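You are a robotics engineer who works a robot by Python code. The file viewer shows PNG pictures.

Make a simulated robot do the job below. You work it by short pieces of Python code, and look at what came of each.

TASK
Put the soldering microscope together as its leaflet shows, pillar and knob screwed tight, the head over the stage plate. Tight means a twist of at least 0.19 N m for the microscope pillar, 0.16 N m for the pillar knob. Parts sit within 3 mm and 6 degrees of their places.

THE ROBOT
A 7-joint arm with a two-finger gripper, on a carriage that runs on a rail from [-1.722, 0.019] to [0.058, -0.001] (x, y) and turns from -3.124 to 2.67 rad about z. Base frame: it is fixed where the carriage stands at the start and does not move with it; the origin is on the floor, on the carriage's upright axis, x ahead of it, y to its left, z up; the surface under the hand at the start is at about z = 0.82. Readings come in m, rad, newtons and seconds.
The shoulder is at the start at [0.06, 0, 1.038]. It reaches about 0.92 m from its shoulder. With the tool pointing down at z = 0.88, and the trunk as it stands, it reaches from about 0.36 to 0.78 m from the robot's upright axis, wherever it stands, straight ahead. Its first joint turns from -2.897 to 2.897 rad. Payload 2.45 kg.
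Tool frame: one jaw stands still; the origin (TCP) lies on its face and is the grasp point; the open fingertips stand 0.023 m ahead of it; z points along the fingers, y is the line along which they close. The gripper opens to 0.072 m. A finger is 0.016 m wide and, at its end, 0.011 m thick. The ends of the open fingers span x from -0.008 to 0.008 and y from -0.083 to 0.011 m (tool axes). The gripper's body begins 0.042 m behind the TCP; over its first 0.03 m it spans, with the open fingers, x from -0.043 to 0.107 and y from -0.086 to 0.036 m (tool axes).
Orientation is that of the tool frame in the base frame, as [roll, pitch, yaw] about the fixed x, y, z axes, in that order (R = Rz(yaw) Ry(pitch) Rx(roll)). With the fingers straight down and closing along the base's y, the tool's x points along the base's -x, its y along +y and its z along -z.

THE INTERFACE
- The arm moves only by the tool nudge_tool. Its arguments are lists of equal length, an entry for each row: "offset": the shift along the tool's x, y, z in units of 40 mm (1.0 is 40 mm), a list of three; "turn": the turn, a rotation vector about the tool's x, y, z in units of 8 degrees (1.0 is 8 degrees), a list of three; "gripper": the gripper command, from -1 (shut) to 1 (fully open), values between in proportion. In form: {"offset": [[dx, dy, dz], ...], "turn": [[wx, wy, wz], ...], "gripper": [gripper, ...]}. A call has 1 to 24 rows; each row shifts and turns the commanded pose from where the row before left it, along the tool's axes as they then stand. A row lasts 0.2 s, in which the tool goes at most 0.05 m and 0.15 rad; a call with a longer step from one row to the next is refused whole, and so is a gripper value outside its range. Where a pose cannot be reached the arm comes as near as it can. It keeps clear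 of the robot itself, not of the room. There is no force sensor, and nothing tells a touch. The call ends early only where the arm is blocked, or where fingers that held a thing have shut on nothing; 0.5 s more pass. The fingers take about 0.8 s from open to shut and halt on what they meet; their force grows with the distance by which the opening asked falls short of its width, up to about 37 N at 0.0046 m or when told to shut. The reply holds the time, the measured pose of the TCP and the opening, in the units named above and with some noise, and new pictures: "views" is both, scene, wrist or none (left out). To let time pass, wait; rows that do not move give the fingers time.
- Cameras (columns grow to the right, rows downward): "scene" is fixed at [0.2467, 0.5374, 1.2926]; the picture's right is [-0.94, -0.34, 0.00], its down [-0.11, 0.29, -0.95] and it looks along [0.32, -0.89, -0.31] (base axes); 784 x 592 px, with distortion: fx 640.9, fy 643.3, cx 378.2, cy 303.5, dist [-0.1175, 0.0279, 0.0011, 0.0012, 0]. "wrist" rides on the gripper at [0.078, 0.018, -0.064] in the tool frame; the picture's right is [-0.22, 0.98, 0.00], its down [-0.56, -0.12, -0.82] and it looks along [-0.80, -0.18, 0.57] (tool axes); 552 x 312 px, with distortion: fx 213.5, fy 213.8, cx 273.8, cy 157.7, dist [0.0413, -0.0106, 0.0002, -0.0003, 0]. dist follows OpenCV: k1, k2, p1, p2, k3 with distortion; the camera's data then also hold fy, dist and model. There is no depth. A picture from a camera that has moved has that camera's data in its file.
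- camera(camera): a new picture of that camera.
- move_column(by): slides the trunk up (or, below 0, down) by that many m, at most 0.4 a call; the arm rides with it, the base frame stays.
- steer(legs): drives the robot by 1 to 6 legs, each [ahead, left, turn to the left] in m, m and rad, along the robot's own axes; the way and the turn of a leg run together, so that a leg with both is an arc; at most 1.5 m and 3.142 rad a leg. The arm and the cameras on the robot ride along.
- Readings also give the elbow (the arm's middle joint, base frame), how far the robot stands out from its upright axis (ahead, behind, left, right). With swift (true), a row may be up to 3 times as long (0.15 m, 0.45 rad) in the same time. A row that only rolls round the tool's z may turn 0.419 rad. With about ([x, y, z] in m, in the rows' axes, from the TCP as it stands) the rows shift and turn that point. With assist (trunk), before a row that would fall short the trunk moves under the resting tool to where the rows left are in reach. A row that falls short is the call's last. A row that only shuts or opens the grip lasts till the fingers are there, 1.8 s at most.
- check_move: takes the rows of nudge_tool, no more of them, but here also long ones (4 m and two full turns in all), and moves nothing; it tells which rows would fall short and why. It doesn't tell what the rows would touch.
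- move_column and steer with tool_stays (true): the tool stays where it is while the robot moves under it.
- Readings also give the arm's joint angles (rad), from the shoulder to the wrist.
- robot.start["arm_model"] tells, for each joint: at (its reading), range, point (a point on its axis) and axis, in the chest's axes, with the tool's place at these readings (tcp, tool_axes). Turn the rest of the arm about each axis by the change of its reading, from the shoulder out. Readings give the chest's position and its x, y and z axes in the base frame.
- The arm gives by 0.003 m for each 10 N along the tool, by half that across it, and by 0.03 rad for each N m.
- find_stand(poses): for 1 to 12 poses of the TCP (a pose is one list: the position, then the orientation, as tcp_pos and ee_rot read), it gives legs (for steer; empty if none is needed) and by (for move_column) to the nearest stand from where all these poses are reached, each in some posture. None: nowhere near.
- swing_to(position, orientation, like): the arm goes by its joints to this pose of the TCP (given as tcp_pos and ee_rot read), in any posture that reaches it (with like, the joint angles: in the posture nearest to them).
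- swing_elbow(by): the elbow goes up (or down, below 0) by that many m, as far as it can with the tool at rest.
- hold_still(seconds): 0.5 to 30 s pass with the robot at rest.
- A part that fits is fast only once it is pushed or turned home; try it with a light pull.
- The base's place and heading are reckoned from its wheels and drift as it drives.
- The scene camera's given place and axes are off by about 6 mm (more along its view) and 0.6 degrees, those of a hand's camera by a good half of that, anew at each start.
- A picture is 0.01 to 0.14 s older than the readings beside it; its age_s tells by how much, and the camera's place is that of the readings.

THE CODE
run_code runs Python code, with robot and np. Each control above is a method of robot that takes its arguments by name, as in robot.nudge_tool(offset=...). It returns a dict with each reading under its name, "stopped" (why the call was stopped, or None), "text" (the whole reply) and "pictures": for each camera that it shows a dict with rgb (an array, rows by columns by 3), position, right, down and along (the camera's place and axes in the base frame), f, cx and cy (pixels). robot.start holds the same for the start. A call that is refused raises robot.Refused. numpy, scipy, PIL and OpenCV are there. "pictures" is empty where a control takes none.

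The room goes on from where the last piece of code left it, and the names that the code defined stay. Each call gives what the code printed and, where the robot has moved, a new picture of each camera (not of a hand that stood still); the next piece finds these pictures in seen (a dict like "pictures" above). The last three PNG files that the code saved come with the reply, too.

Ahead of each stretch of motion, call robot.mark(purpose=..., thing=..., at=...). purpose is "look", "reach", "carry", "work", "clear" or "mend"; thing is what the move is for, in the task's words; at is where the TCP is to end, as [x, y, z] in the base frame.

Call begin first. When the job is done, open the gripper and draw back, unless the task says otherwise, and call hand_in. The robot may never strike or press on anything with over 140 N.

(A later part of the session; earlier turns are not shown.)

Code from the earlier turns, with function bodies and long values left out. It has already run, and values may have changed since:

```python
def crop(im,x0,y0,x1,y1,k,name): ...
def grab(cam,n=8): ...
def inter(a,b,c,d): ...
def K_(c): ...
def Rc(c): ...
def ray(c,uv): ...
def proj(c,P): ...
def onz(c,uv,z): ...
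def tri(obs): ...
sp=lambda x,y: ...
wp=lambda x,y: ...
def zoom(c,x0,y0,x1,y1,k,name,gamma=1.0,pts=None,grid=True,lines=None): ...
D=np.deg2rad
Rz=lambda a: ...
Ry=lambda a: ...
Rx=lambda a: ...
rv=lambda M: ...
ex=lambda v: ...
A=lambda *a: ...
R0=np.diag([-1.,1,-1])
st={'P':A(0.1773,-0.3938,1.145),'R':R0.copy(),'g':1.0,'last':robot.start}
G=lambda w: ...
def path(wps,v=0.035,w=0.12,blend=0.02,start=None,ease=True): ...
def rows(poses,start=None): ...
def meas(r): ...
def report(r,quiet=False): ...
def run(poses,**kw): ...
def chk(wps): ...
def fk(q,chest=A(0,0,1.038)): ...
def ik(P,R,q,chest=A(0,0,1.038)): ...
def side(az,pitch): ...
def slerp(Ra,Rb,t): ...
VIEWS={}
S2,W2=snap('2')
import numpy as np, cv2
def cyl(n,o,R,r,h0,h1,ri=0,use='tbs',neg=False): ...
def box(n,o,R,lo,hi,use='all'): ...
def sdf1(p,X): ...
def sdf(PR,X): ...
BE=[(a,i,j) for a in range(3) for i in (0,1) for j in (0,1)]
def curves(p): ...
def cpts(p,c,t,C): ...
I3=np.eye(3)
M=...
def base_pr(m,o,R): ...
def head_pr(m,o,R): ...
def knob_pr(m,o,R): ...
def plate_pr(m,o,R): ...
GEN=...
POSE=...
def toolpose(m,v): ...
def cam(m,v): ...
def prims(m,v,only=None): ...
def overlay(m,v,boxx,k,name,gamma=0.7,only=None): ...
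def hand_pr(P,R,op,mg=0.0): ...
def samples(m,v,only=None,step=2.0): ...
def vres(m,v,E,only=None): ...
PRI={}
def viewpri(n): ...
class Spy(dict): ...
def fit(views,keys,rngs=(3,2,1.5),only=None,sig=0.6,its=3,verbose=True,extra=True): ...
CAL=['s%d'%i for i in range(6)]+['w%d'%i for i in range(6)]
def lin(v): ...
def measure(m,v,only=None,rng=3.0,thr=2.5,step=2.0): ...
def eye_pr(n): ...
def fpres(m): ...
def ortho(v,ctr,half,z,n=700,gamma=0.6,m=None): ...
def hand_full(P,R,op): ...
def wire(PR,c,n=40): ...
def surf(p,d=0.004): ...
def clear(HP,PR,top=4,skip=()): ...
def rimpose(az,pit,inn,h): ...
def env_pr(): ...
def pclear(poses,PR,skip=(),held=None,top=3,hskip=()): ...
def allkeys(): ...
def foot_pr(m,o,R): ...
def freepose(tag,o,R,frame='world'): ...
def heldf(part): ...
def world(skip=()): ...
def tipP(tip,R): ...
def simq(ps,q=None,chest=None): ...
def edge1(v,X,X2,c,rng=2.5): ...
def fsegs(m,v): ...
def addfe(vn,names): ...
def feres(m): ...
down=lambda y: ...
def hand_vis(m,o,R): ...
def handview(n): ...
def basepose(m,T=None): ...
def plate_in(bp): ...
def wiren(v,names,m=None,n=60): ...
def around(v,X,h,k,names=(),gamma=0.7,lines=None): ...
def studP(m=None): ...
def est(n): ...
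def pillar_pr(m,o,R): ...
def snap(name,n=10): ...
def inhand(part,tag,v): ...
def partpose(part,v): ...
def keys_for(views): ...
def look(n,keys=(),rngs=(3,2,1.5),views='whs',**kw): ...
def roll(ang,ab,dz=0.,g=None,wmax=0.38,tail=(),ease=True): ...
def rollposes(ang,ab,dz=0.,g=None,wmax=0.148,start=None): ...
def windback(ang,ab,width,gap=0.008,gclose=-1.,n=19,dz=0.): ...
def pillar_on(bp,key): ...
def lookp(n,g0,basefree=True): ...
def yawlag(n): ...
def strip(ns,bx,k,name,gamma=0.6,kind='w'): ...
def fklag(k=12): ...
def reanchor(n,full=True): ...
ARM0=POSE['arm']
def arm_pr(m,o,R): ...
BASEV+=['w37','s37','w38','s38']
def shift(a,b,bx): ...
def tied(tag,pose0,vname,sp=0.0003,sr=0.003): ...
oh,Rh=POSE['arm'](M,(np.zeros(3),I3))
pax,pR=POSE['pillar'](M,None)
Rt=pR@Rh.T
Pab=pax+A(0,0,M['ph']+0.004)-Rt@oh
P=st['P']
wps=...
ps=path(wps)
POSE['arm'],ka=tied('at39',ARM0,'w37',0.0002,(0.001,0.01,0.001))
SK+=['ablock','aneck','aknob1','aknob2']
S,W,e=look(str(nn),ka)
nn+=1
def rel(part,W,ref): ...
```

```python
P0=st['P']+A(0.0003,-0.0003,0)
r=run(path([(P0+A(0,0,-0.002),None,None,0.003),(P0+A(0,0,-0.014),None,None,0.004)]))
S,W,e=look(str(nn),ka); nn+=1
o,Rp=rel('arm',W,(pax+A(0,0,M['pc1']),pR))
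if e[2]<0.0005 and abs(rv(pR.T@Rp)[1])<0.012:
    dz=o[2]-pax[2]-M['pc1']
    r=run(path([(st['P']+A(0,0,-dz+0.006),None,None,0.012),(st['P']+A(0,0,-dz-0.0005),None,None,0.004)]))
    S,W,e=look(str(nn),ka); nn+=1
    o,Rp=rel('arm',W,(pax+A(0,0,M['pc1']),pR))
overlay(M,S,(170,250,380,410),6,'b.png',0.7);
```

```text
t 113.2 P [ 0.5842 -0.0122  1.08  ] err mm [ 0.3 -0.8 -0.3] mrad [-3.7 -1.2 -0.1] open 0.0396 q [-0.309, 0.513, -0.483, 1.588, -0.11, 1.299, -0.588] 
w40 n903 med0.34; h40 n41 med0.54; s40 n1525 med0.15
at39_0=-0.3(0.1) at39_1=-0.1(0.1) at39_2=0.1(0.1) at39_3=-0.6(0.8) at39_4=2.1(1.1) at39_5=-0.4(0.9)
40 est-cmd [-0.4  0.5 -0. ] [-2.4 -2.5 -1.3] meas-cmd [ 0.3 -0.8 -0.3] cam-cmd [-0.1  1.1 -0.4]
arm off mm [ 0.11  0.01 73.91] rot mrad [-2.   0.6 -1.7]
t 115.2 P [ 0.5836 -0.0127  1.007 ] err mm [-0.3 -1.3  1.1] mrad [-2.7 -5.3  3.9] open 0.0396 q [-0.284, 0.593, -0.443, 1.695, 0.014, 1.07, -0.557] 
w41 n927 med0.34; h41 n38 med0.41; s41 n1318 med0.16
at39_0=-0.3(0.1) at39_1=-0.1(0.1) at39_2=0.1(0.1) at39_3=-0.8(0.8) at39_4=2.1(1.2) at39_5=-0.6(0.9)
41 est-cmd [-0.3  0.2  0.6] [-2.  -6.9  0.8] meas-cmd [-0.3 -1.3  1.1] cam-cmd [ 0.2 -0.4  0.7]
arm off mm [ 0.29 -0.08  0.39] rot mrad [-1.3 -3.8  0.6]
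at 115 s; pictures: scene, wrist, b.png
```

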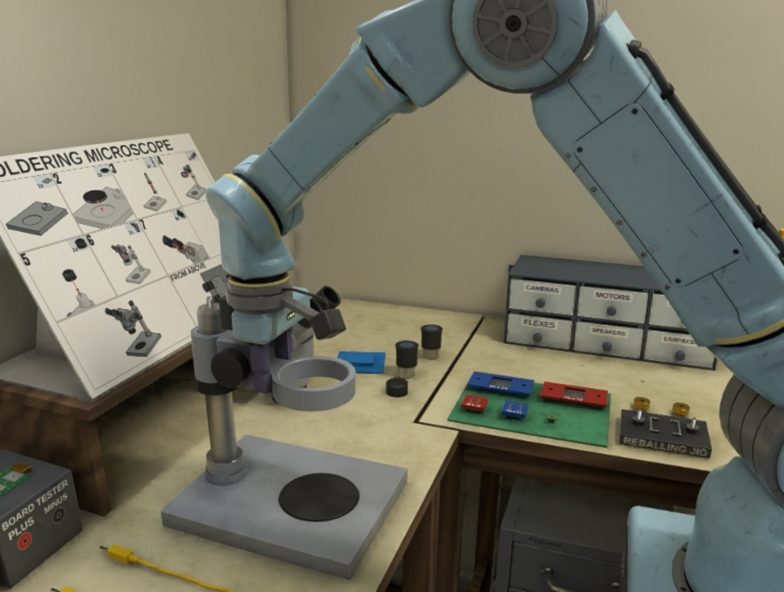

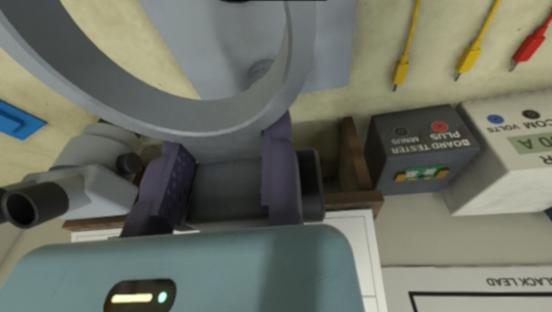

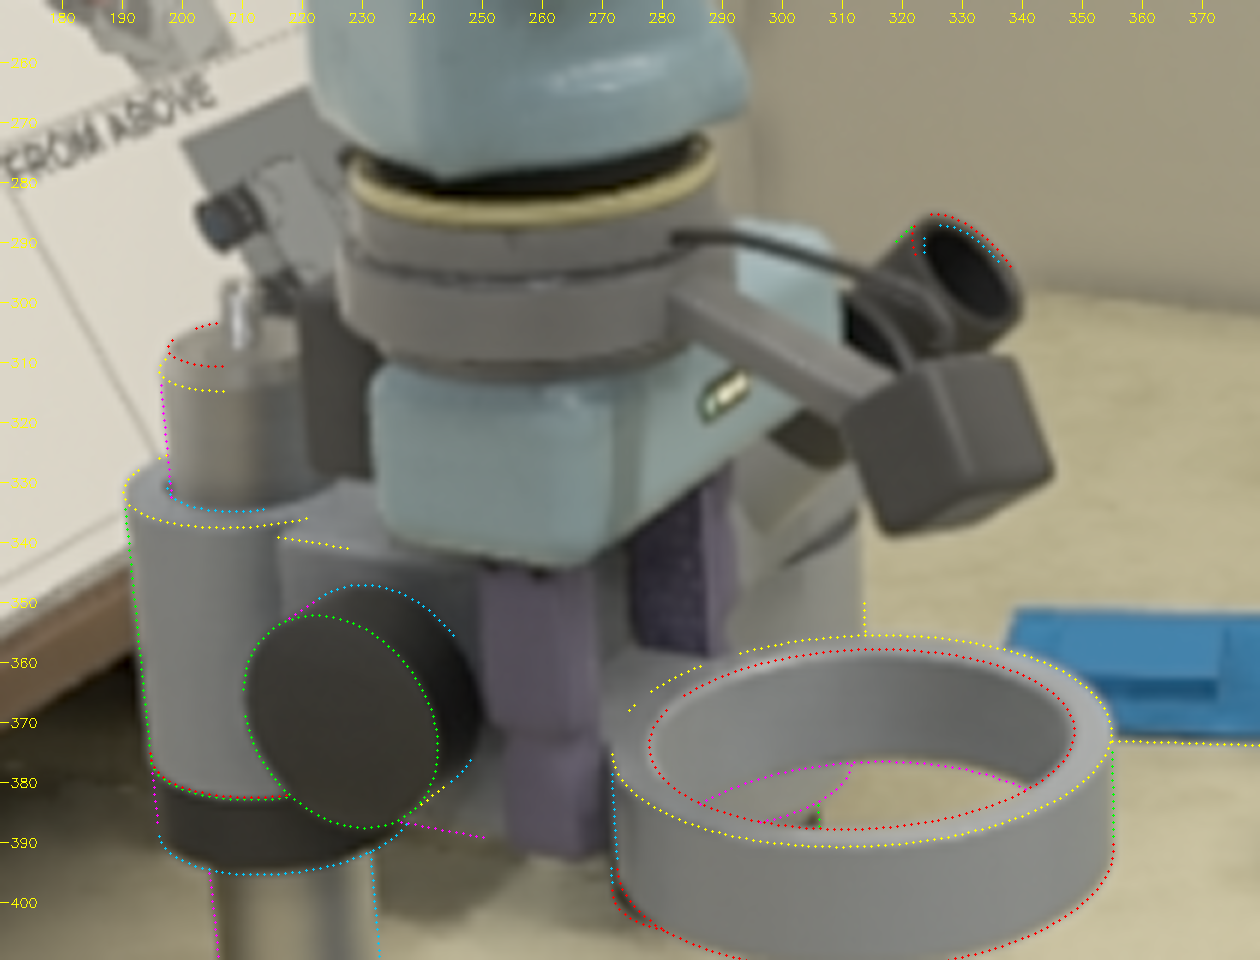

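```python
P=st['P'].copy();R=st['R']
robot.mark(purpose='work',thing='focus arm',at=(P+A(0,0,-0.0025)).tolist())
r=run([(P+A(0,0,-0.0012),R,-1.),(P+A(0,0,-0.0025),R,-1.)])
POSE['arm'],ka=tied('at42',ARM0,'w37',0.0004,(0.001,0.02,0.001))
S,W,e=look(str(nn),ka); nn+=1
o,Rp=rel('arm',W,(pax+A(0,0,M['pc1']),pR))
# knob's facets
c=cam(M,W2); cs=onz(c,[(381,57),(383.5,39),(393.5,24.5),(411,15.5),(436,17),(453,33),(457,55),(449.5,75),(433,88.5),(414,90.7),(398,85),(386,73)],M['zt']+M['kh'])-A(M['kx'],M['ky'],0)
print(np.rad2deg(np.arctan2(cs[:,1],cs[:,0]))%30,np.hypot(cs[:,0],cs[:,1]))
```

```text
t 115.7 P [ 0.5834 -0.0127  1.0066] err mm [-0.5 -1.3  3.2] mrad [ -5.8 -12.2   2.9] open 0.0396 q [-0.286, 0.592, -0.443, 1.7, 0.017, 1.058, -0.553] 
w42 n930 med0.33; h42 n37 med0.52; s42 n1326 med0.16
at42_0=-0.4(0.1) at42_1=-0.2(0.1) at42_2=0.2(0.1) at42_3=-0.4(0.8) at42_4=2.3(1.3) at42_5=-0.2(0.9)
42 est-cmd [-0.6  0.4  2.8] [ -4.  -12.6   1. ] meas-cmd [-0.5 -1.3  3.2] cam-cmd [-0.3  1.1  2.7]
arm off mm [ 0.28 -0.03  0.49] rot mrad [-3.6 -9.4  0.4]
[1.087  0.0919 2.4401 4.026  1.3615 2.5885 4.482  5.3748 3.3329 2.0354 2.0251 1.194 ] [0.0185 0.0187 0.0188 0.0189 0.0194 0.0193 0.0188 0.0185 0.0186 0.0184 0.0184 0.0187]
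at 116 s; pictures: scene, wrist
```

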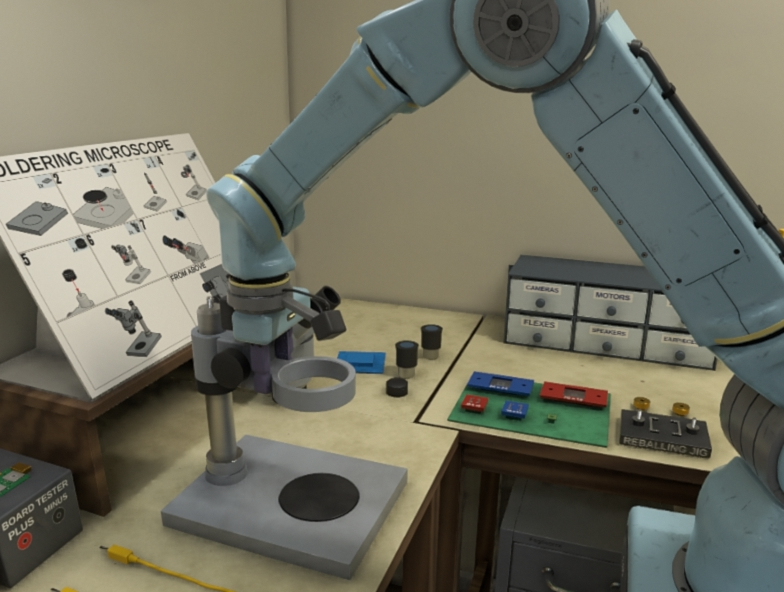

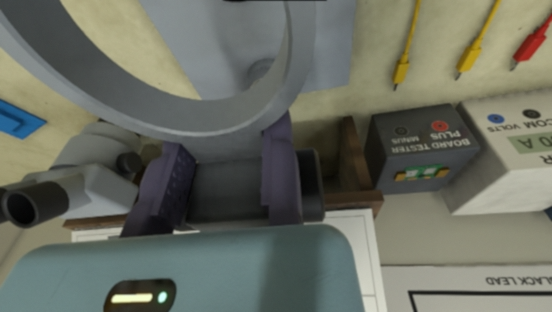

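```python
M.update(aoz=0.0004,aoyaw=0.,aop=-0.008,aor=0.,aox=0.0002,aoy=0.)
PRI.update(aop=(-0.008,0.01),aor=(0,0.005),aox=(0,0.0003),aoy=(0,0.0003))
def arm_on(pp,pre='ao'):
    def f(m,T):
        o,R=pp(m,T); return o+R@A(m['aox'],m['aoy'],m['pc1']+m['aoz']),R@Rz(m[pre+'yaw'])@Ry(m[pre+'p'])@Rx(m[pre+'r'])
    return f
POSE['arm']=arm_on(POSE['pillar']); SK[:]=['recess',('plate','b')]
Rk=down(D(77.5)); kn=A(M['kx'],M['ky'],M['zt']+0.023+0.002)
Pk=kn+Rk[:,1]*0.0187; Pkpre=kn+Rk[:,1]*0.027+A(0,0,0.035)
P=st['P']+A(0,0,0.003);R=st['R']
ps0=[(P,R,-1.),(P,R,G(0.053))]
wps=[(P+A(0,0.006,0.002),None,None,0.006),(P+A(-0.001,0.006,0.035),None,None,0.02),(P+A(-0.02,0.0,0.08),None,None,0.03)]
ps1=path(wps+[(A(0.535,-0.17,1.06),down(D(30)),G(0.055),0.042),(A(0.52,-0.33,0.97),down(D(70)),None,0.042),(Pkpre,Rk,None,0.03)],start=ps0[-1])
print(len(ps1));pclear(ps1,world())
```

```text
20
[ 0.584 -0.01   1.007] f1b-arm 1.0, f1-arm 2.0, f2b-arm 2.7
[ 0.584 -0.006  1.013] f2b-arm 3.0, f1b-arm 3.1, f1-arm 3.8
[ 0.583 -0.005  1.029] f1-arm 4.0, f2-arm 4.1, f2b-arm 5.2
[ 0.578 -0.007  1.051] f2-arm 7.4, f1-arm 7.5, f1b-arm 16.9
[ 0.568 -0.012  1.075] f1-arm 17.9, f2-arm 18.1, f1b-arm 40.9
[ 0.56  -0.034  1.082] f1-arm 25.5, f2-arm 34.0, f1b-arm 48.0
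[ 0.553 -0.069  1.077] f1-arm 31.5, f1b-arm 42.6, f2-arm 46.0
[ 0.547 -0.103  1.071] f1b-arm 38.1, f1-arm 40.8, motor-pillar 72.6
[ 0.541 -0.137  1.065] f1-arm 47.6, f1b-arm 62.2, body-arm 73.1
[ 0.536 -0.17   1.058] f2-head 74.1, f1b-arm 75.5, motor-arm 76.3
[ 0.532 -0.198  1.044] f2-head 62.3, f2b-head 75.7, motor-arm 83.9
[ 0.53  -0.225  1.029] f2-head 49.4, f2b-head 62.7, body-head 78.1
[ 0.527 -0.251  1.014] f2-head 37.0, f2b-head 50.2, body-head 65.8
[ 0.525 -0.278  0.999] f2-head 29.0, f2b-head 38.4, body-head 54.2
[ 0.522 -0.305  0.984] f2b-head 27.2, f2-head 28.6, body-head 43.5
[ 0.52  -0.327  0.966] f2b-head 28.8, body-head 31.4, f2-head 41.2
[ 0.52  -0.34   0.941] body-head 16.4, f2b-head 33.5, f2-e1 54.0
[ 0.52  -0.349  0.914] body-head 19.3, f2b-e1 44.7, f2-e1 47.2
[ 0.52  -0.358  0.889] f1-knob 28.3, f2-knob 28.3, body-head 33.5
[ 0.52  -0.361  0.88 ] f1-knob 19.2, f2-knob 19.2, f2b-e1 36.5
at 116 s; pictures: none, as the robot has not moved
```

```python
ps1=path(wps+[(A(0.525,-0.17,1.06),down(D(25)),G(0.055),0.042),(A(0.508,-0.34,0.965),down(D(62)),None,0.042),(Pkpre,Rk,None,0.03)],start=ps0[-1])
robot.mark(purpose='clear',thing='focus arm',at=(P+A(-0.02,0,0.08)).tolist())
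run(ps0)
robot.mark(purpose='reach',thing='pillar knob',at=Pk.tolist())
run(ps1)
S,W=snap(str(nn)); n_=str(nn); nn+=1
fit(['w'+n_],viewpri(n_),rngs=(3,2,1.5),extra=False,verbose=['-']); e=est(n_)
fit(['s'+n_],['aoyaw','aop','aoz'],rngs=(2,1.5),extra=False,only=['arm'])
overlay(M,W,(0,0,552,230),2.8,'a.png',0.7);overlay(M,S,(170,250,380,420),6,'b.png',0.7);
```

```text
t 116.4 P [ 0.5836 -0.0126  1.0065] err mm [-0.3 -1.2  0.1] mrad [-5.7 -2.2  0.9] open 0.053 q [-0.286, 0.593, -0.445, 1.695, 0.01, 1.07, -0.553] 
t 120.7 P [ 0.521  -0.3627  0.8815] err mm [ 1.2 -1.9  1.5] mrad [ 0.8 -0.8  2. ] open 0.0556 q [0.611, 0.869, -0.094, 1.513, -0.129, 0.89, -2.337] 
w43 n460 med0.20

43 est-cmd [-0.4 -1.9  1.2] [ 3.2 -1.5  1.4] meas-cmd [ 1.2 -1.9  1.5] cam-cmd [-2.  -2.1  1.9]
s43 n553 med0.15
aoyaw=1.7(1.2) aop=-12.8(0.8) aoz=0.6(0.1)
at 121 s; pictures: scene, wrist, a.png, b.png
```

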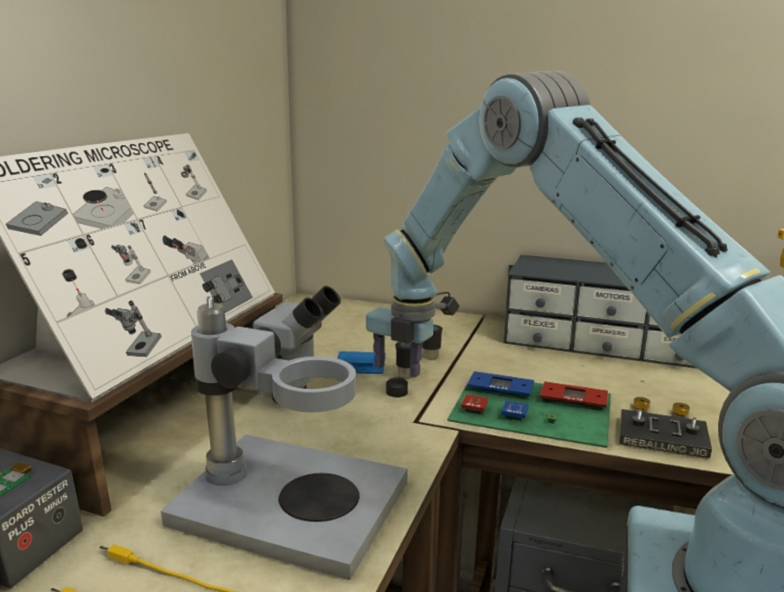

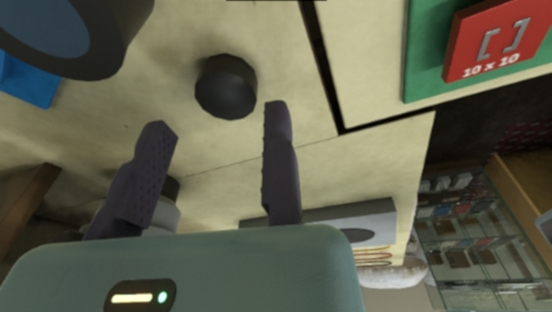

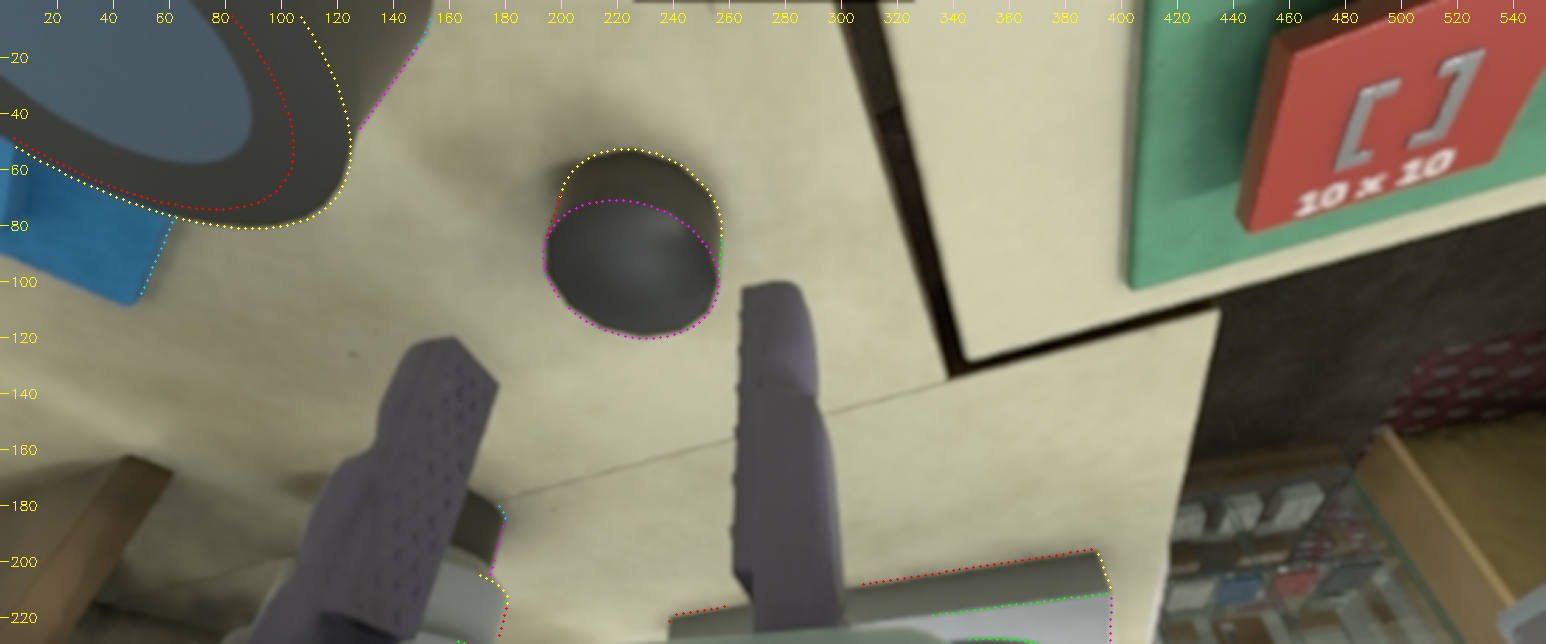

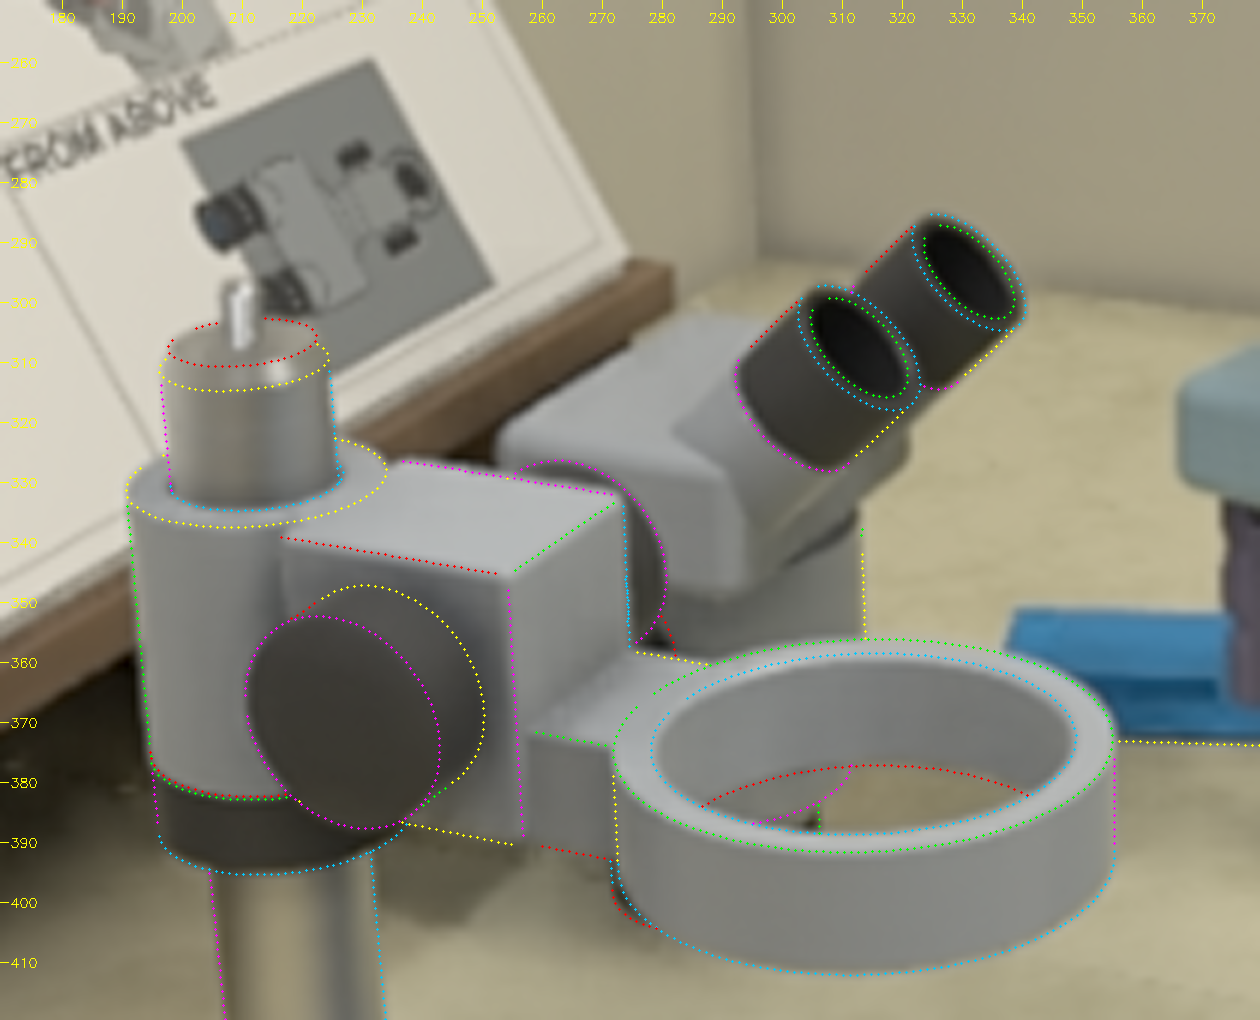

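```python
M.update(elr=0.0135,elh=0.0578)
fit(['w43'],['elr','elh'],rngs=(5,3,2),extra=False,only=['e1'])
BASEV+=['w43','s43','h43','w39','h39','w41','h41']
fit(BASEV,keys_for(BASEV),rngs=(1.5,1.2),verbose='kx ky kr kh elr elh eh etr er e1x e1y e2x e2y aoyaw aop aor tx tz ta ty tr'.split()); e=est('43')
reanchor(43)
kn=A(M['kx'],M['ky'],M['zt']+0.023+0.002); Pk=kn+Rk[:,1]*0.0187
r=run(path([(kn+Rk[:,1]*0.024+A(0,0,0.002),Rk,G(0.05),0.016),(Pk,None,G(0.045),0.004)])+[(Pk,Rk,-1.)])
S,W,e=look(str(nn)); nn+=1
overlay(M,W,(130,40,360,200),6,'a.png',0.7);
```

```text
w43 n175 med0.12
elr=12.0(0.0) elh=57.7(0.1)
s0 n1779 med0.13; w0 n905 med0.13; w1 n1512 med0.15; w2 n914 med0.28; w3 n330 med0.17; w4 n204 med0.14; w7 n483 med0.12; w8 n718 med0.18; w9 n886 med0.13; s9 n1394 med0.14; w10 n823 med0.26; w11 n532 med0.10; w12 n539 med0.11; s12 n1177 med0.14; h0 n45 med0.27; h1 n39 med0.38; h9 n52 med0.20; h10 n57 med0.30; h11 n56 med0.31; h12 n55 med0.25; w13 n838 med0.12; h13 n54 med0.42; w14 n1093 med0.15; h14 n51 med0.22; w15 n579 med0.12; h15 n61 med0.41; s15 n1742 med0.15; w26 n906 med0.13; w28 n1039 med0.18; w29 n1127 med0.19; w30 n1216 med0.17; s30 n1742 med0.13; h30 n53 med0.25; w36 n1479 med0.22; s36 n1543 med0.14; h36 n29 med0.35; w37 n1067 med0.33; s37 n1430 med0.12; w38 n1166 med0.21; s38 n1423 med0.12; w43 n513 med0.15; s43 n1562 med0.12; h43 n33 med0.32; w39 n861 med0.27; h39 n40 med0.34; w41 n912 med0.29; h41 n38 med0.46; x n60 med0.32
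tx=-65.8(0.1) ty=32.1(0.1) tz=173.5(0.1) ta=784.6(3.3) tr=18.8(0.0) kx=546.2(0.2) ky=-366.7(0.2) kr=18.6(0.0) kh=17.7(0.1) e1x=551.6(0.2) e1y=-436.6(0.2) e2x=533.1(0.3) e2y=-529.5(0.3) er=18.9(0.1) eh=57.6(0.1) etr=20.5(0.1) elr=11.9(0.1) elh=57.7(0.1) aoyaw=0.9(2.3) aop=-12.1(1.4) aor=-2.8(1.7)
43 est-cmd [-0.5 -2.   1.3] [ 2.7 -1.6  1.3] meas-cmd [ 1.2 -1.9  1.5] cam-cmd [-2.  -2.1  1.9]
t 122.9 P [ 0.5281 -0.3625  0.8453] err mm [0.1 0.2 0.2] mrad [-6.5  3.1  1. ] open 0.0364 q [0.6, 0.941, -0.091, 1.487, -0.119, 0.834, -2.3] 
w44 n391 med0.23; h44 n34 med0.20; s44 n1531 med0.13

44 est-cmd [ 0.1  1.  -0.2] [-6.   3.4 -0.4] meas-cmd [0.1 0.2 0.2] cam-cmd [-1.   0.4  0.1]
at 123 s; pictures: scene, wrist, a.png
```

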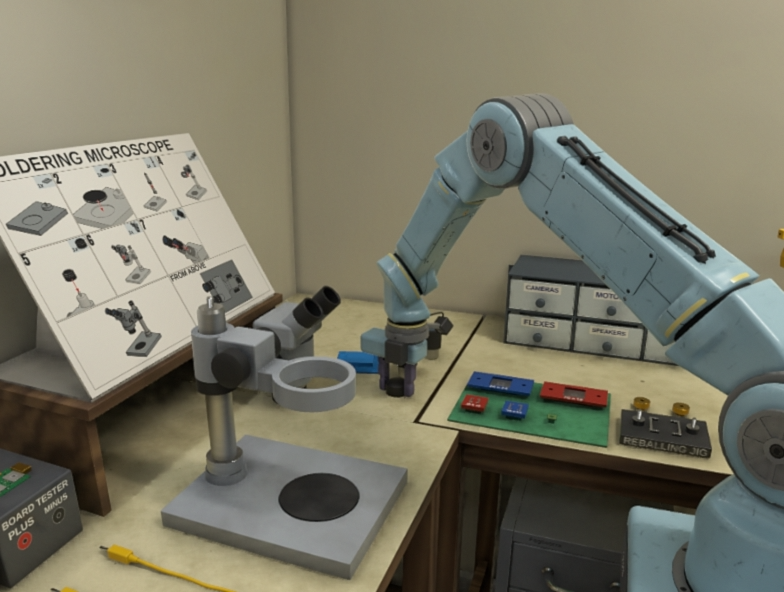

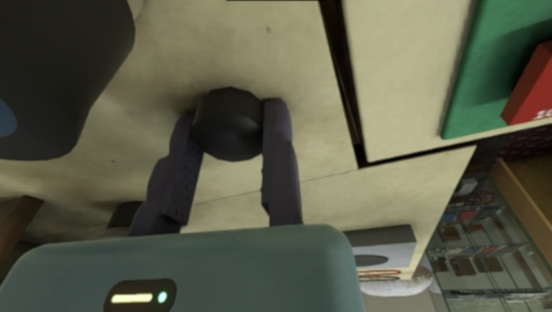

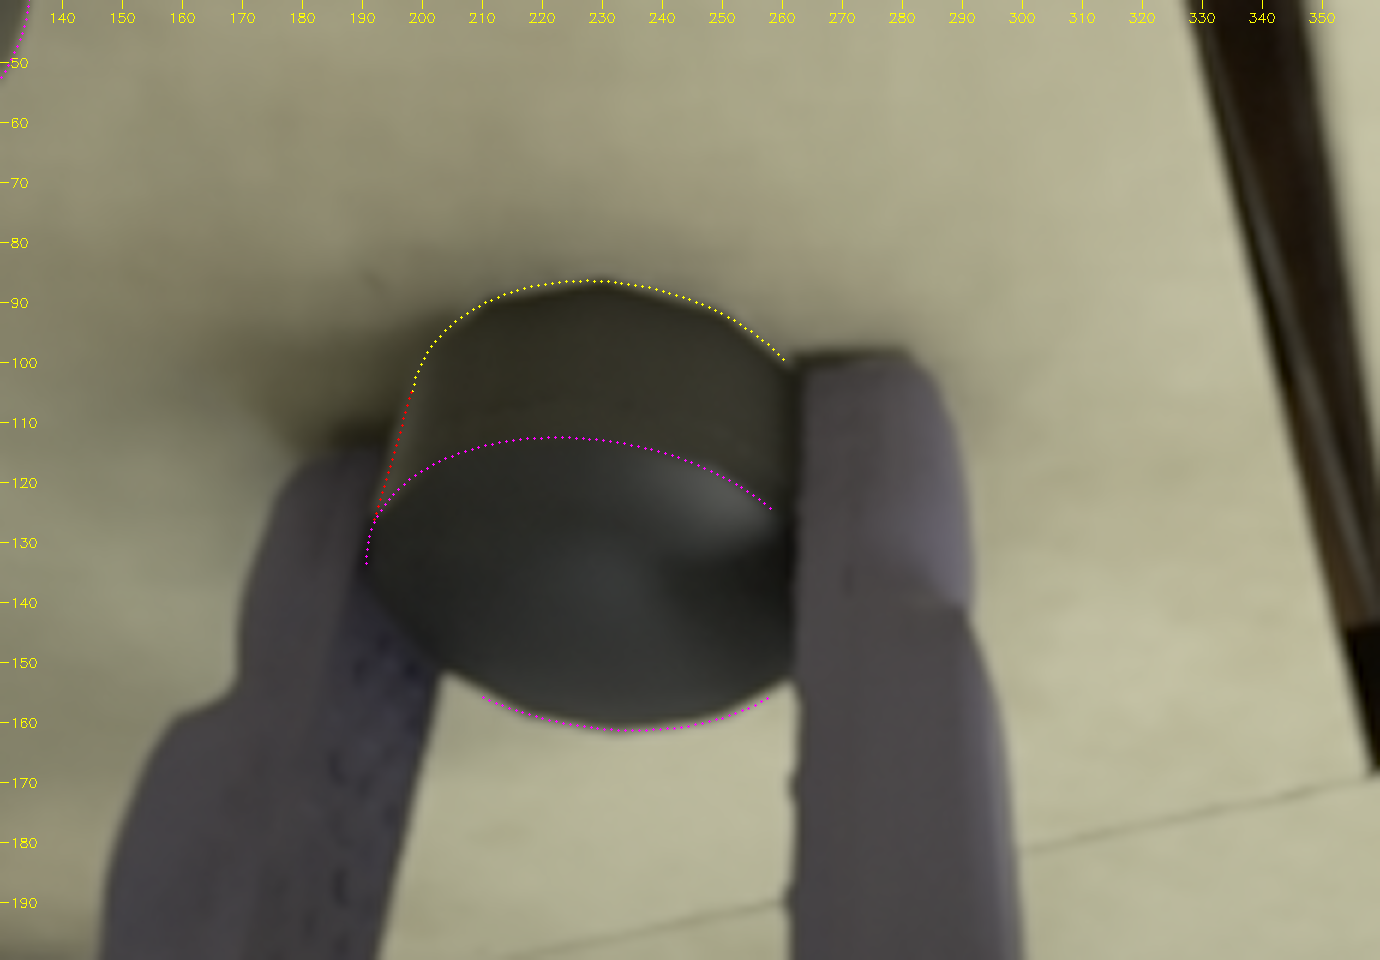

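```python
def reanchor(n,f=0.6):
    P,R=toolpose(M,VIEWS['w'+str(n)]); st['P']=P.copy(); st['R']=ex(f*rv(R@st['R'].T))@st['R']
KN0=POSE['knob']; POSE['knob'],kk=tied('kt45',KN0,'w44',0.0005,(0.008,0.008,0.001))
oh,Rh=POSE['knob'](M,(np.zeros(3),I3)); print(oh,Rh[:,2])
reanchor(44)
pax,pR=POSE['pillar'](M,None); ptop=pax+A(0,0,M['ph'])
Rs=down(D(138)); Pab=ptop+A(0,0,M['psh']+0.004)-Rs@oh
P=st['P']
wps=[(P+A(-0.012,0,0.05),down(D(72)),None,0.025),(A(0.505,-0.34,1.0),down(D(72)),None,0.04),(A(0.55,-0.22,1.105),down(D(100)),None,0.04),(Pab+A(-0.012,-0.02,0.014),Rs,None,0.035),(Pab,Rs,None,0.012)]
ps=path(wps)
def minclear(ps,PR,held=None,skip=()):
    best={}
    for i,(P,R,g) in enumerate(ps):
        HP=hand_full(P,R,(g+1)*0.036 if g>-0.99 else st['last']['opening'])+(held(P,R) if held else [])
        for h in HP:
            X=surf(h,0.006)
            for p in PR:
                if p['neg'] or p.get('part') in skip: continue
                k=(h['n'],p.get('part',p['n'])); d=sdf1(p,X).min()
                if d<best.get(k,(9,))[0]: best[k]=(d,i)
    L=sorted(best.items(),key=lambda x:x[1])[:8]; print(len(ps),'rows;',', '.join('%s-%s %.0f@%d'%(k[0],k[1],v[0]*1e3,v[1]) for k,v in L)); return L[0][1][0]
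d=minclear(ps[2:-2],world(['knob']),heldf('knob'))
if d>0.005:
    robot.mark(purpose='carry',thing='pillar knob',at=(Pab-A(0,0,0.01)).tolist())
    run(ps)
    S,W,e=look(str(nn),kk); nn+=1
    o,Rp=rel('knob',W,(ptop,pR)); print(Rp[:,2])
    overlay(M,W,(130,0,360,200),5,'a.png',0.7);overlay(M,S,(170,250,260,345),10,'b.png',0.7);
```

```text
[ 0.0008 -0.0188  0.0248] [ 0.0065  0.002  -1.    ]
15 rows; knob-pillar 11@14, f2-pillar 13@14, f1-pillar 25@14, body-head 28@1, f2b-e1 31@0, knob-e1 33@0, f2-e1 34@0, f2b-pillar 36@14
t 127.1 P [ 0.6489 -0.0465  1.104 ] err mm [-0.4 -0.2 -0.8] mrad [-4.8  3.   1. ] open 0.0361 q [0.161, 0.634, 0.152, 1.237, -0.543, 1.52, -2.861] 
w45 n936 med0.28; h45 n63 med0.36; s45 n1681 med0.14
kt45_0=0.1(0.2) kt45_1=-0.0(0.2) kt45_2=-0.4(0.2) kt45_3=3.6(6.6) kt45_4=4.3(6.1) kt45_5=0.0(1.0)
45 est-cmd [-0.8  0.7 -1.4] [-4.6  4.2  0.1] meas-cmd [-0.4 -0.2 -0.8] cam-cmd [-2.5  0.6 -1.9]
knob off mm [-0.7   0.48 14.95] rot mrad [   2.1    1.3 1068.3]
[ 0.002  -0.0011  1.    ]
at 127 s; pictures: scene, wrist, a.png, b.png
```

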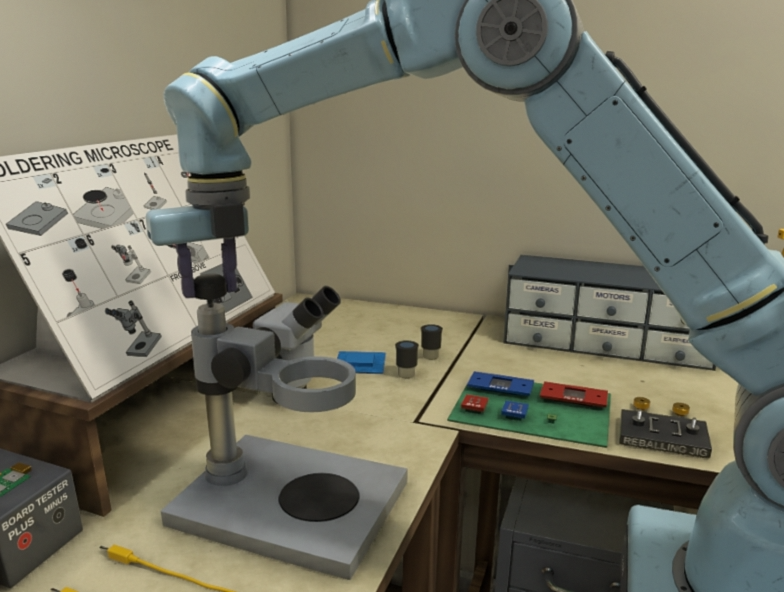

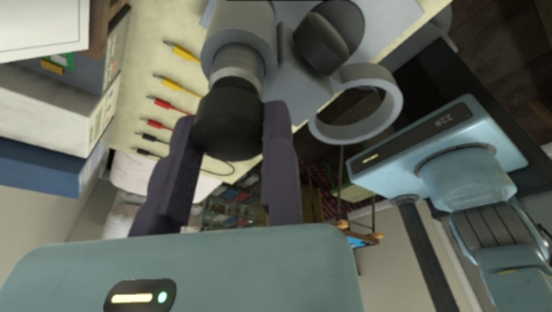

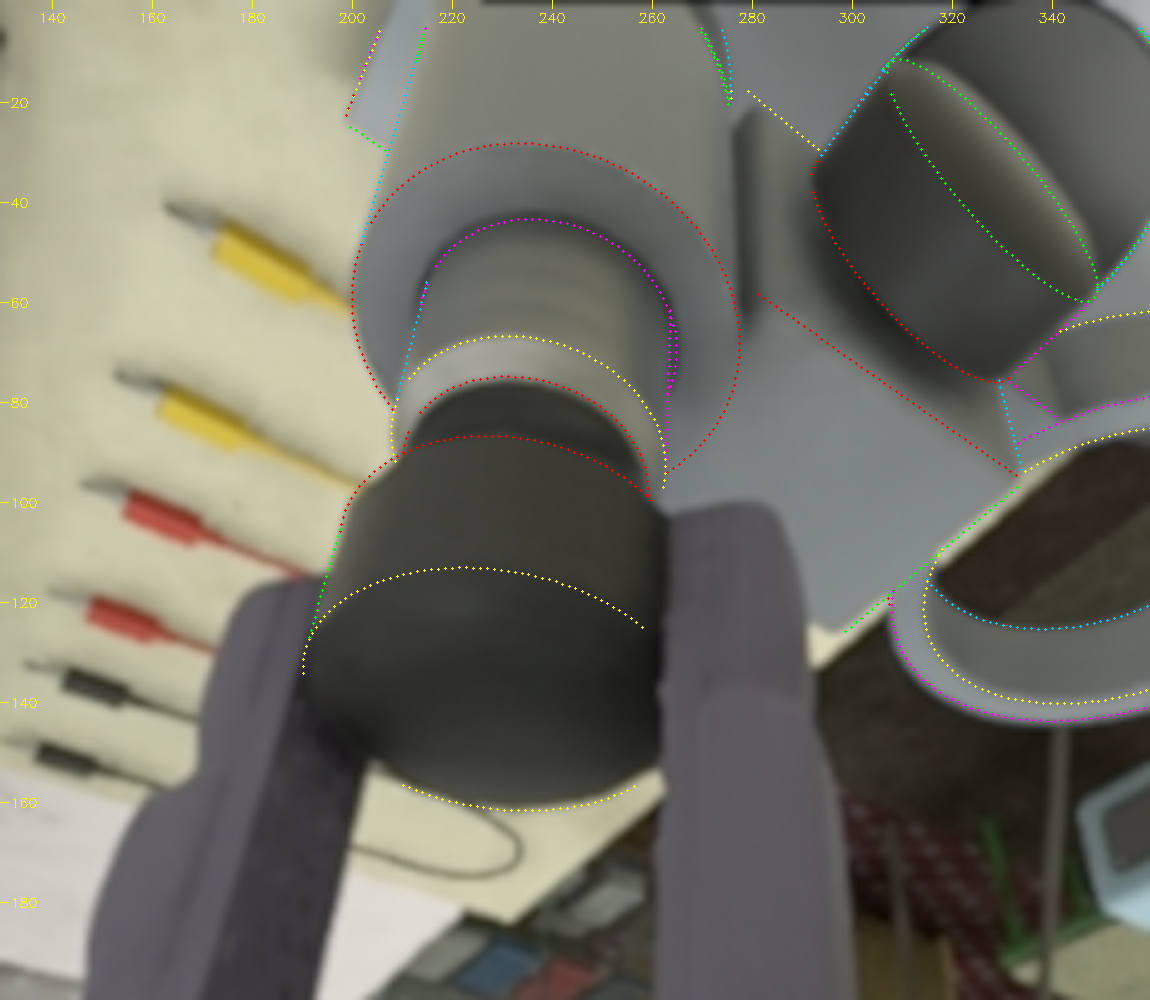

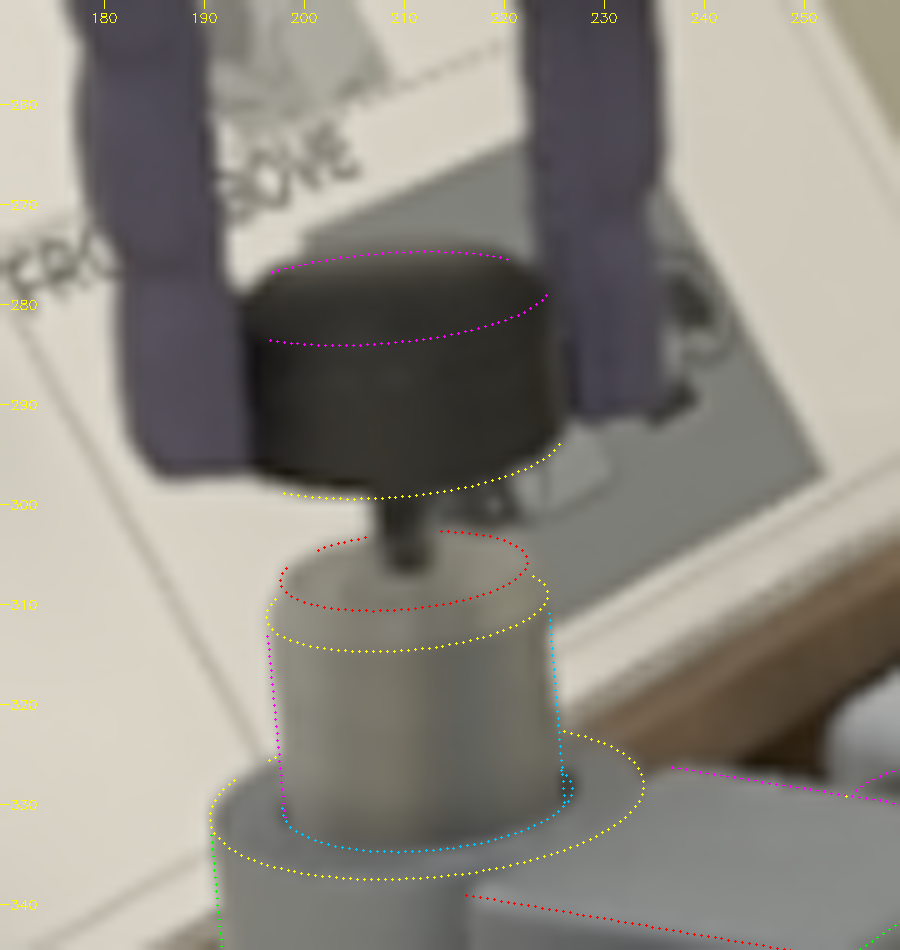

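```python
reanchor(nn-1,0.8)
oh,Rh=POSE['knob'](M,(np.zeros(3),I3)); print(oh,Rh[:,2])
Pz=lambda z:ptop+A(0,0,z)-Rs@oh
robot.mark(purpose='work',thing='pillar knob',at=Pz(0).tolist())
run(path([(Pz(0.013),Rs,None,0.003),(Pz(0.0045),Rs,None,0.003)]))
S,W,e=look(str(nn)); nn+=1
o,Rp=rel('knob',W,(ptop,pR)); print(Rp[:,2])
overlay(M,W,(130,40,360,200),5,'a.png',0.7);overlay(M,S,(170,250,260,345),10,'b.png',0.7);
```

```text
[ 0.001  -0.0189  0.0243] [ 0.0022  0.0056 -1.    ]
t 128.6 P [ 0.6506 -0.0454  1.0949] err mm [1.5 0.9 2.1] mrad [-1.4 -5.5  2. ] open 0.0361 q [0.166, 0.639, 0.157, 1.26, -0.527, 1.477, -2.845] 
w46 n943 med0.27; h46 n64 med0.34; s46 n1683 med0.14

46 est-cmd [0.2 0.4 1.3] [-2.3 -4.   1.3] meas-cmd [1.5 0.9 2.1] cam-cmd [-1.  -0.6  0.5]
knob off mm [0.25 0.36 5.84] rot mrad [  -0.1   -7.3 1069.5]
[-0.0061 -0.0034  1.    ]
at 129 s; pictures: scene, wrist, a.png, b.png
```

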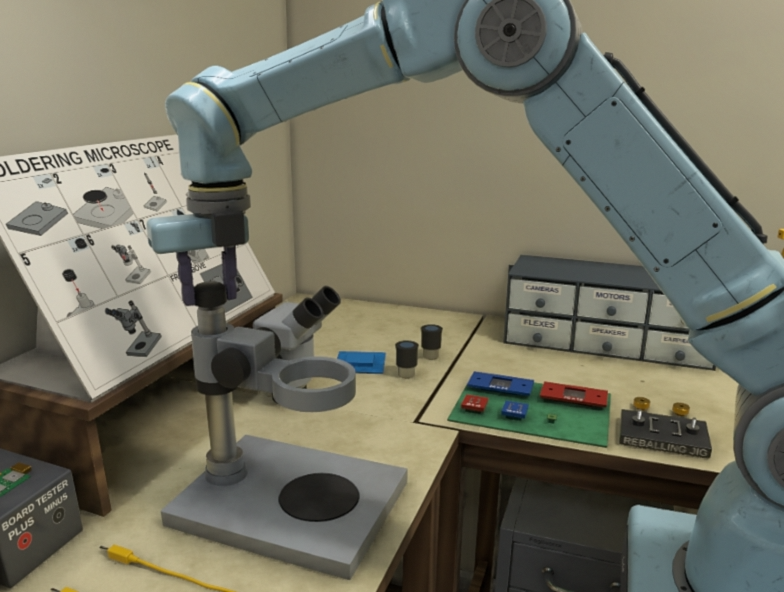

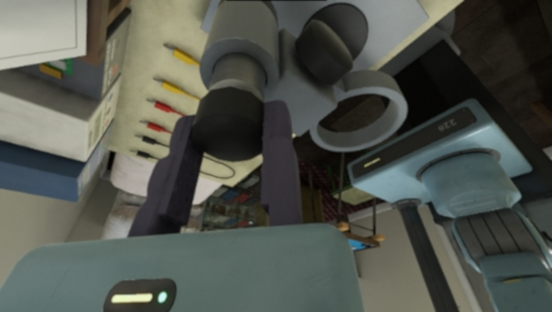

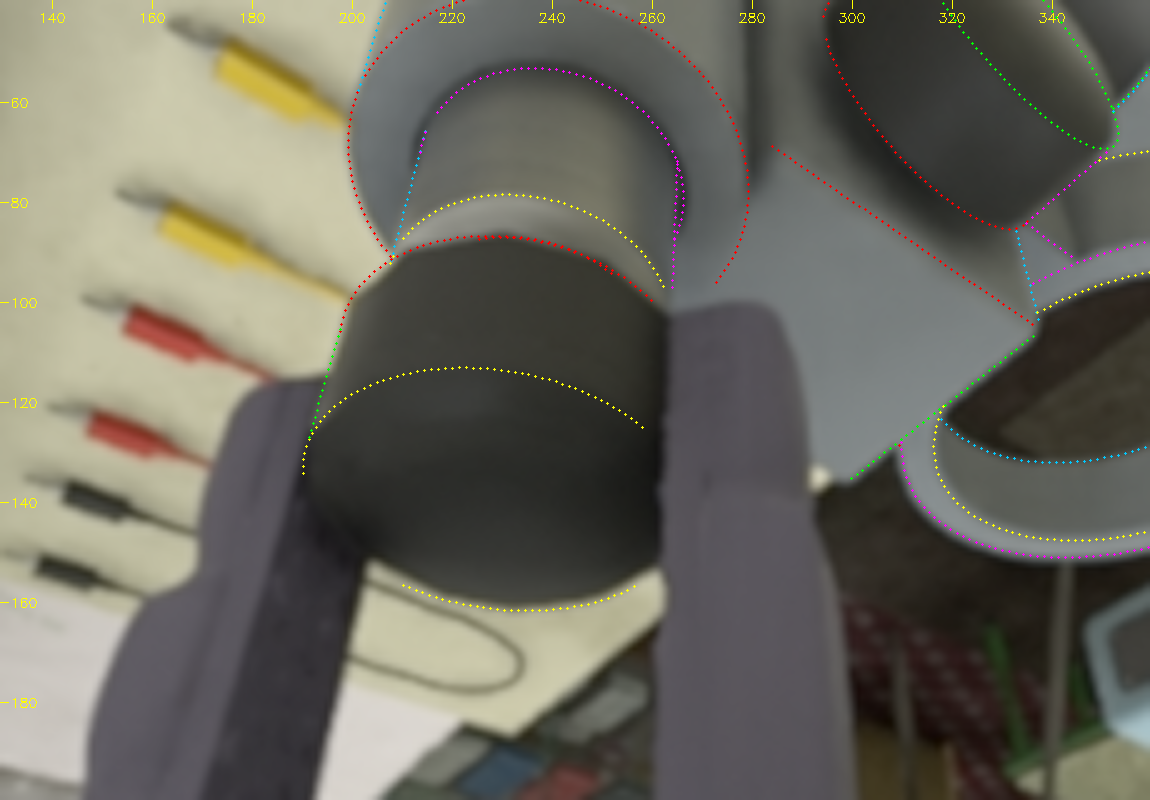

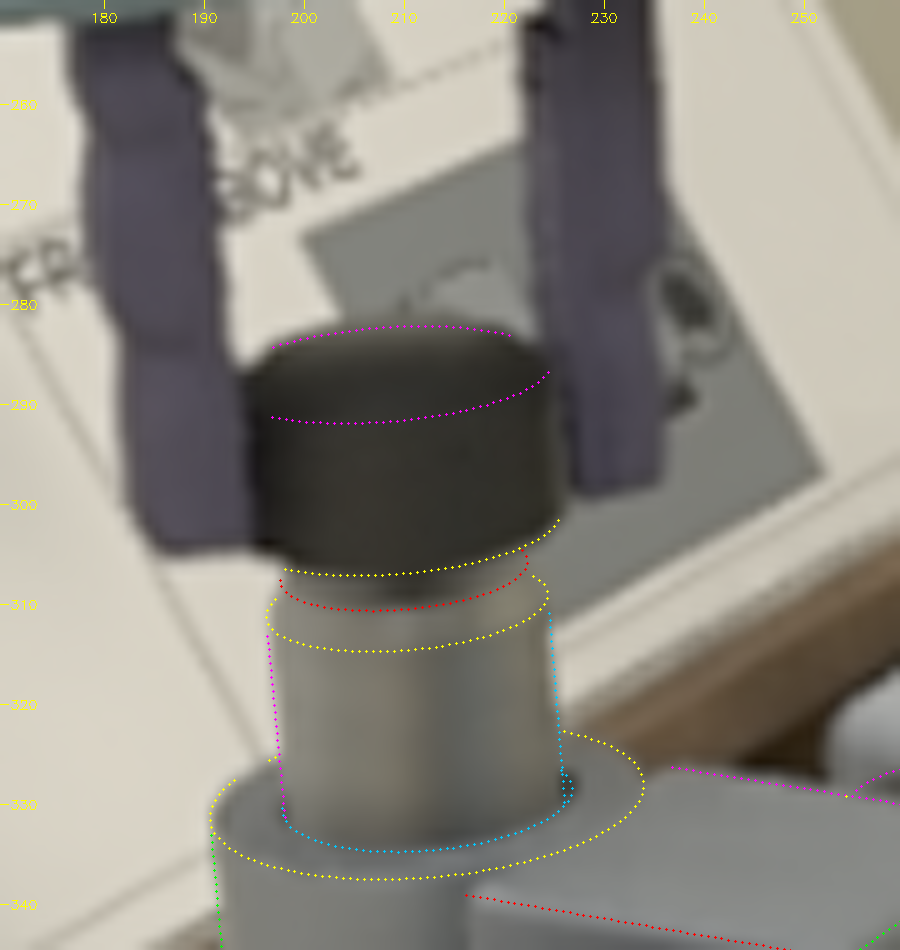

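```python
P_,R_=toolpose(M,W); st['R']=ex(0.6*rv(R_@st['R'].T)*A(1,1,0))@st['R']
ABk=A(0.0008,-0.0185,0)
c0=ptop+A(-0.0002,-0.0003,0)
def strokes(ang,dz,g=None,wmax=0.148):
    "turn about the vertical through the pillar, from the yaw at hand"
    y=rv(st['R']@R0.T)[2]; R=down(y); P=A(c0[0],c0[1],st['P'][2])-R@ABk
    return rollposes(ang,ABk,dz,g,wmax,start=(P,R,st['g']))
run(strokes(D(360),0.0016))
M.update(kox=0.,koy=0.); PRI.update(kox=(0,0.0003),koy=(0,0.0003))
def knob_on(pp,key):
    def f(m,T):
        o,R=pp(m,T); return o+R@A(m['kox'],m['koy'],m['ph']+m[key]),R
    return f
def lookk(g0):
    global nn
    n=str(nn); nn+=1; k='kgap'+n; M[k]=g0
    POSE['knob']=knob_on(POSE['pillar'],k)
    return look(n,[k,'kox','koy'])
S,W,e=lookk(0.0046)
print(toolpose(M,W)[0][2]-ptop[2]-oh[2])
overlay(M,W,(130,40,360,200),5,'a.png',0.7);overlay(M,S,(170,250,260,345),10,'b.png',0.7);
```

```text
t 133.9 P [ 0.6793 -0.0237  1.0935] err mm [0.8 0.6 1.6] mrad [ 0.9  2.4 -7.3] open 0.0361 q [-0.283, 0.799, -0.682, 1.101, -0.026, 1.667, 0.204] 
t 138.2 P [ 0.6504 -0.0451  1.0937] err mm [1.1 1.3 2.5] mrad [ 1.9 -1.7 -3. ] open 0.0361 q [-0.524, 1.089, -1.522, 1.258, 0.405, 2.058, 2.435] 
w47 n921 med0.24; h47 n65 med0.41; s47 n1687 med0.12
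kgap47=4.5(0.2) kox=0.1(0.1) koy=0.0(0.2)
47 est-cmd [-0.   0.3  1.9] [ 0.6 -0.4 -1.8] meas-cmd [1.1 1.3 2.5] cam-cmd [-1.  -1.1  2.8]
0.004773669642704818
at 138 s; pictures: scene, wrist, a.png, b.png
```

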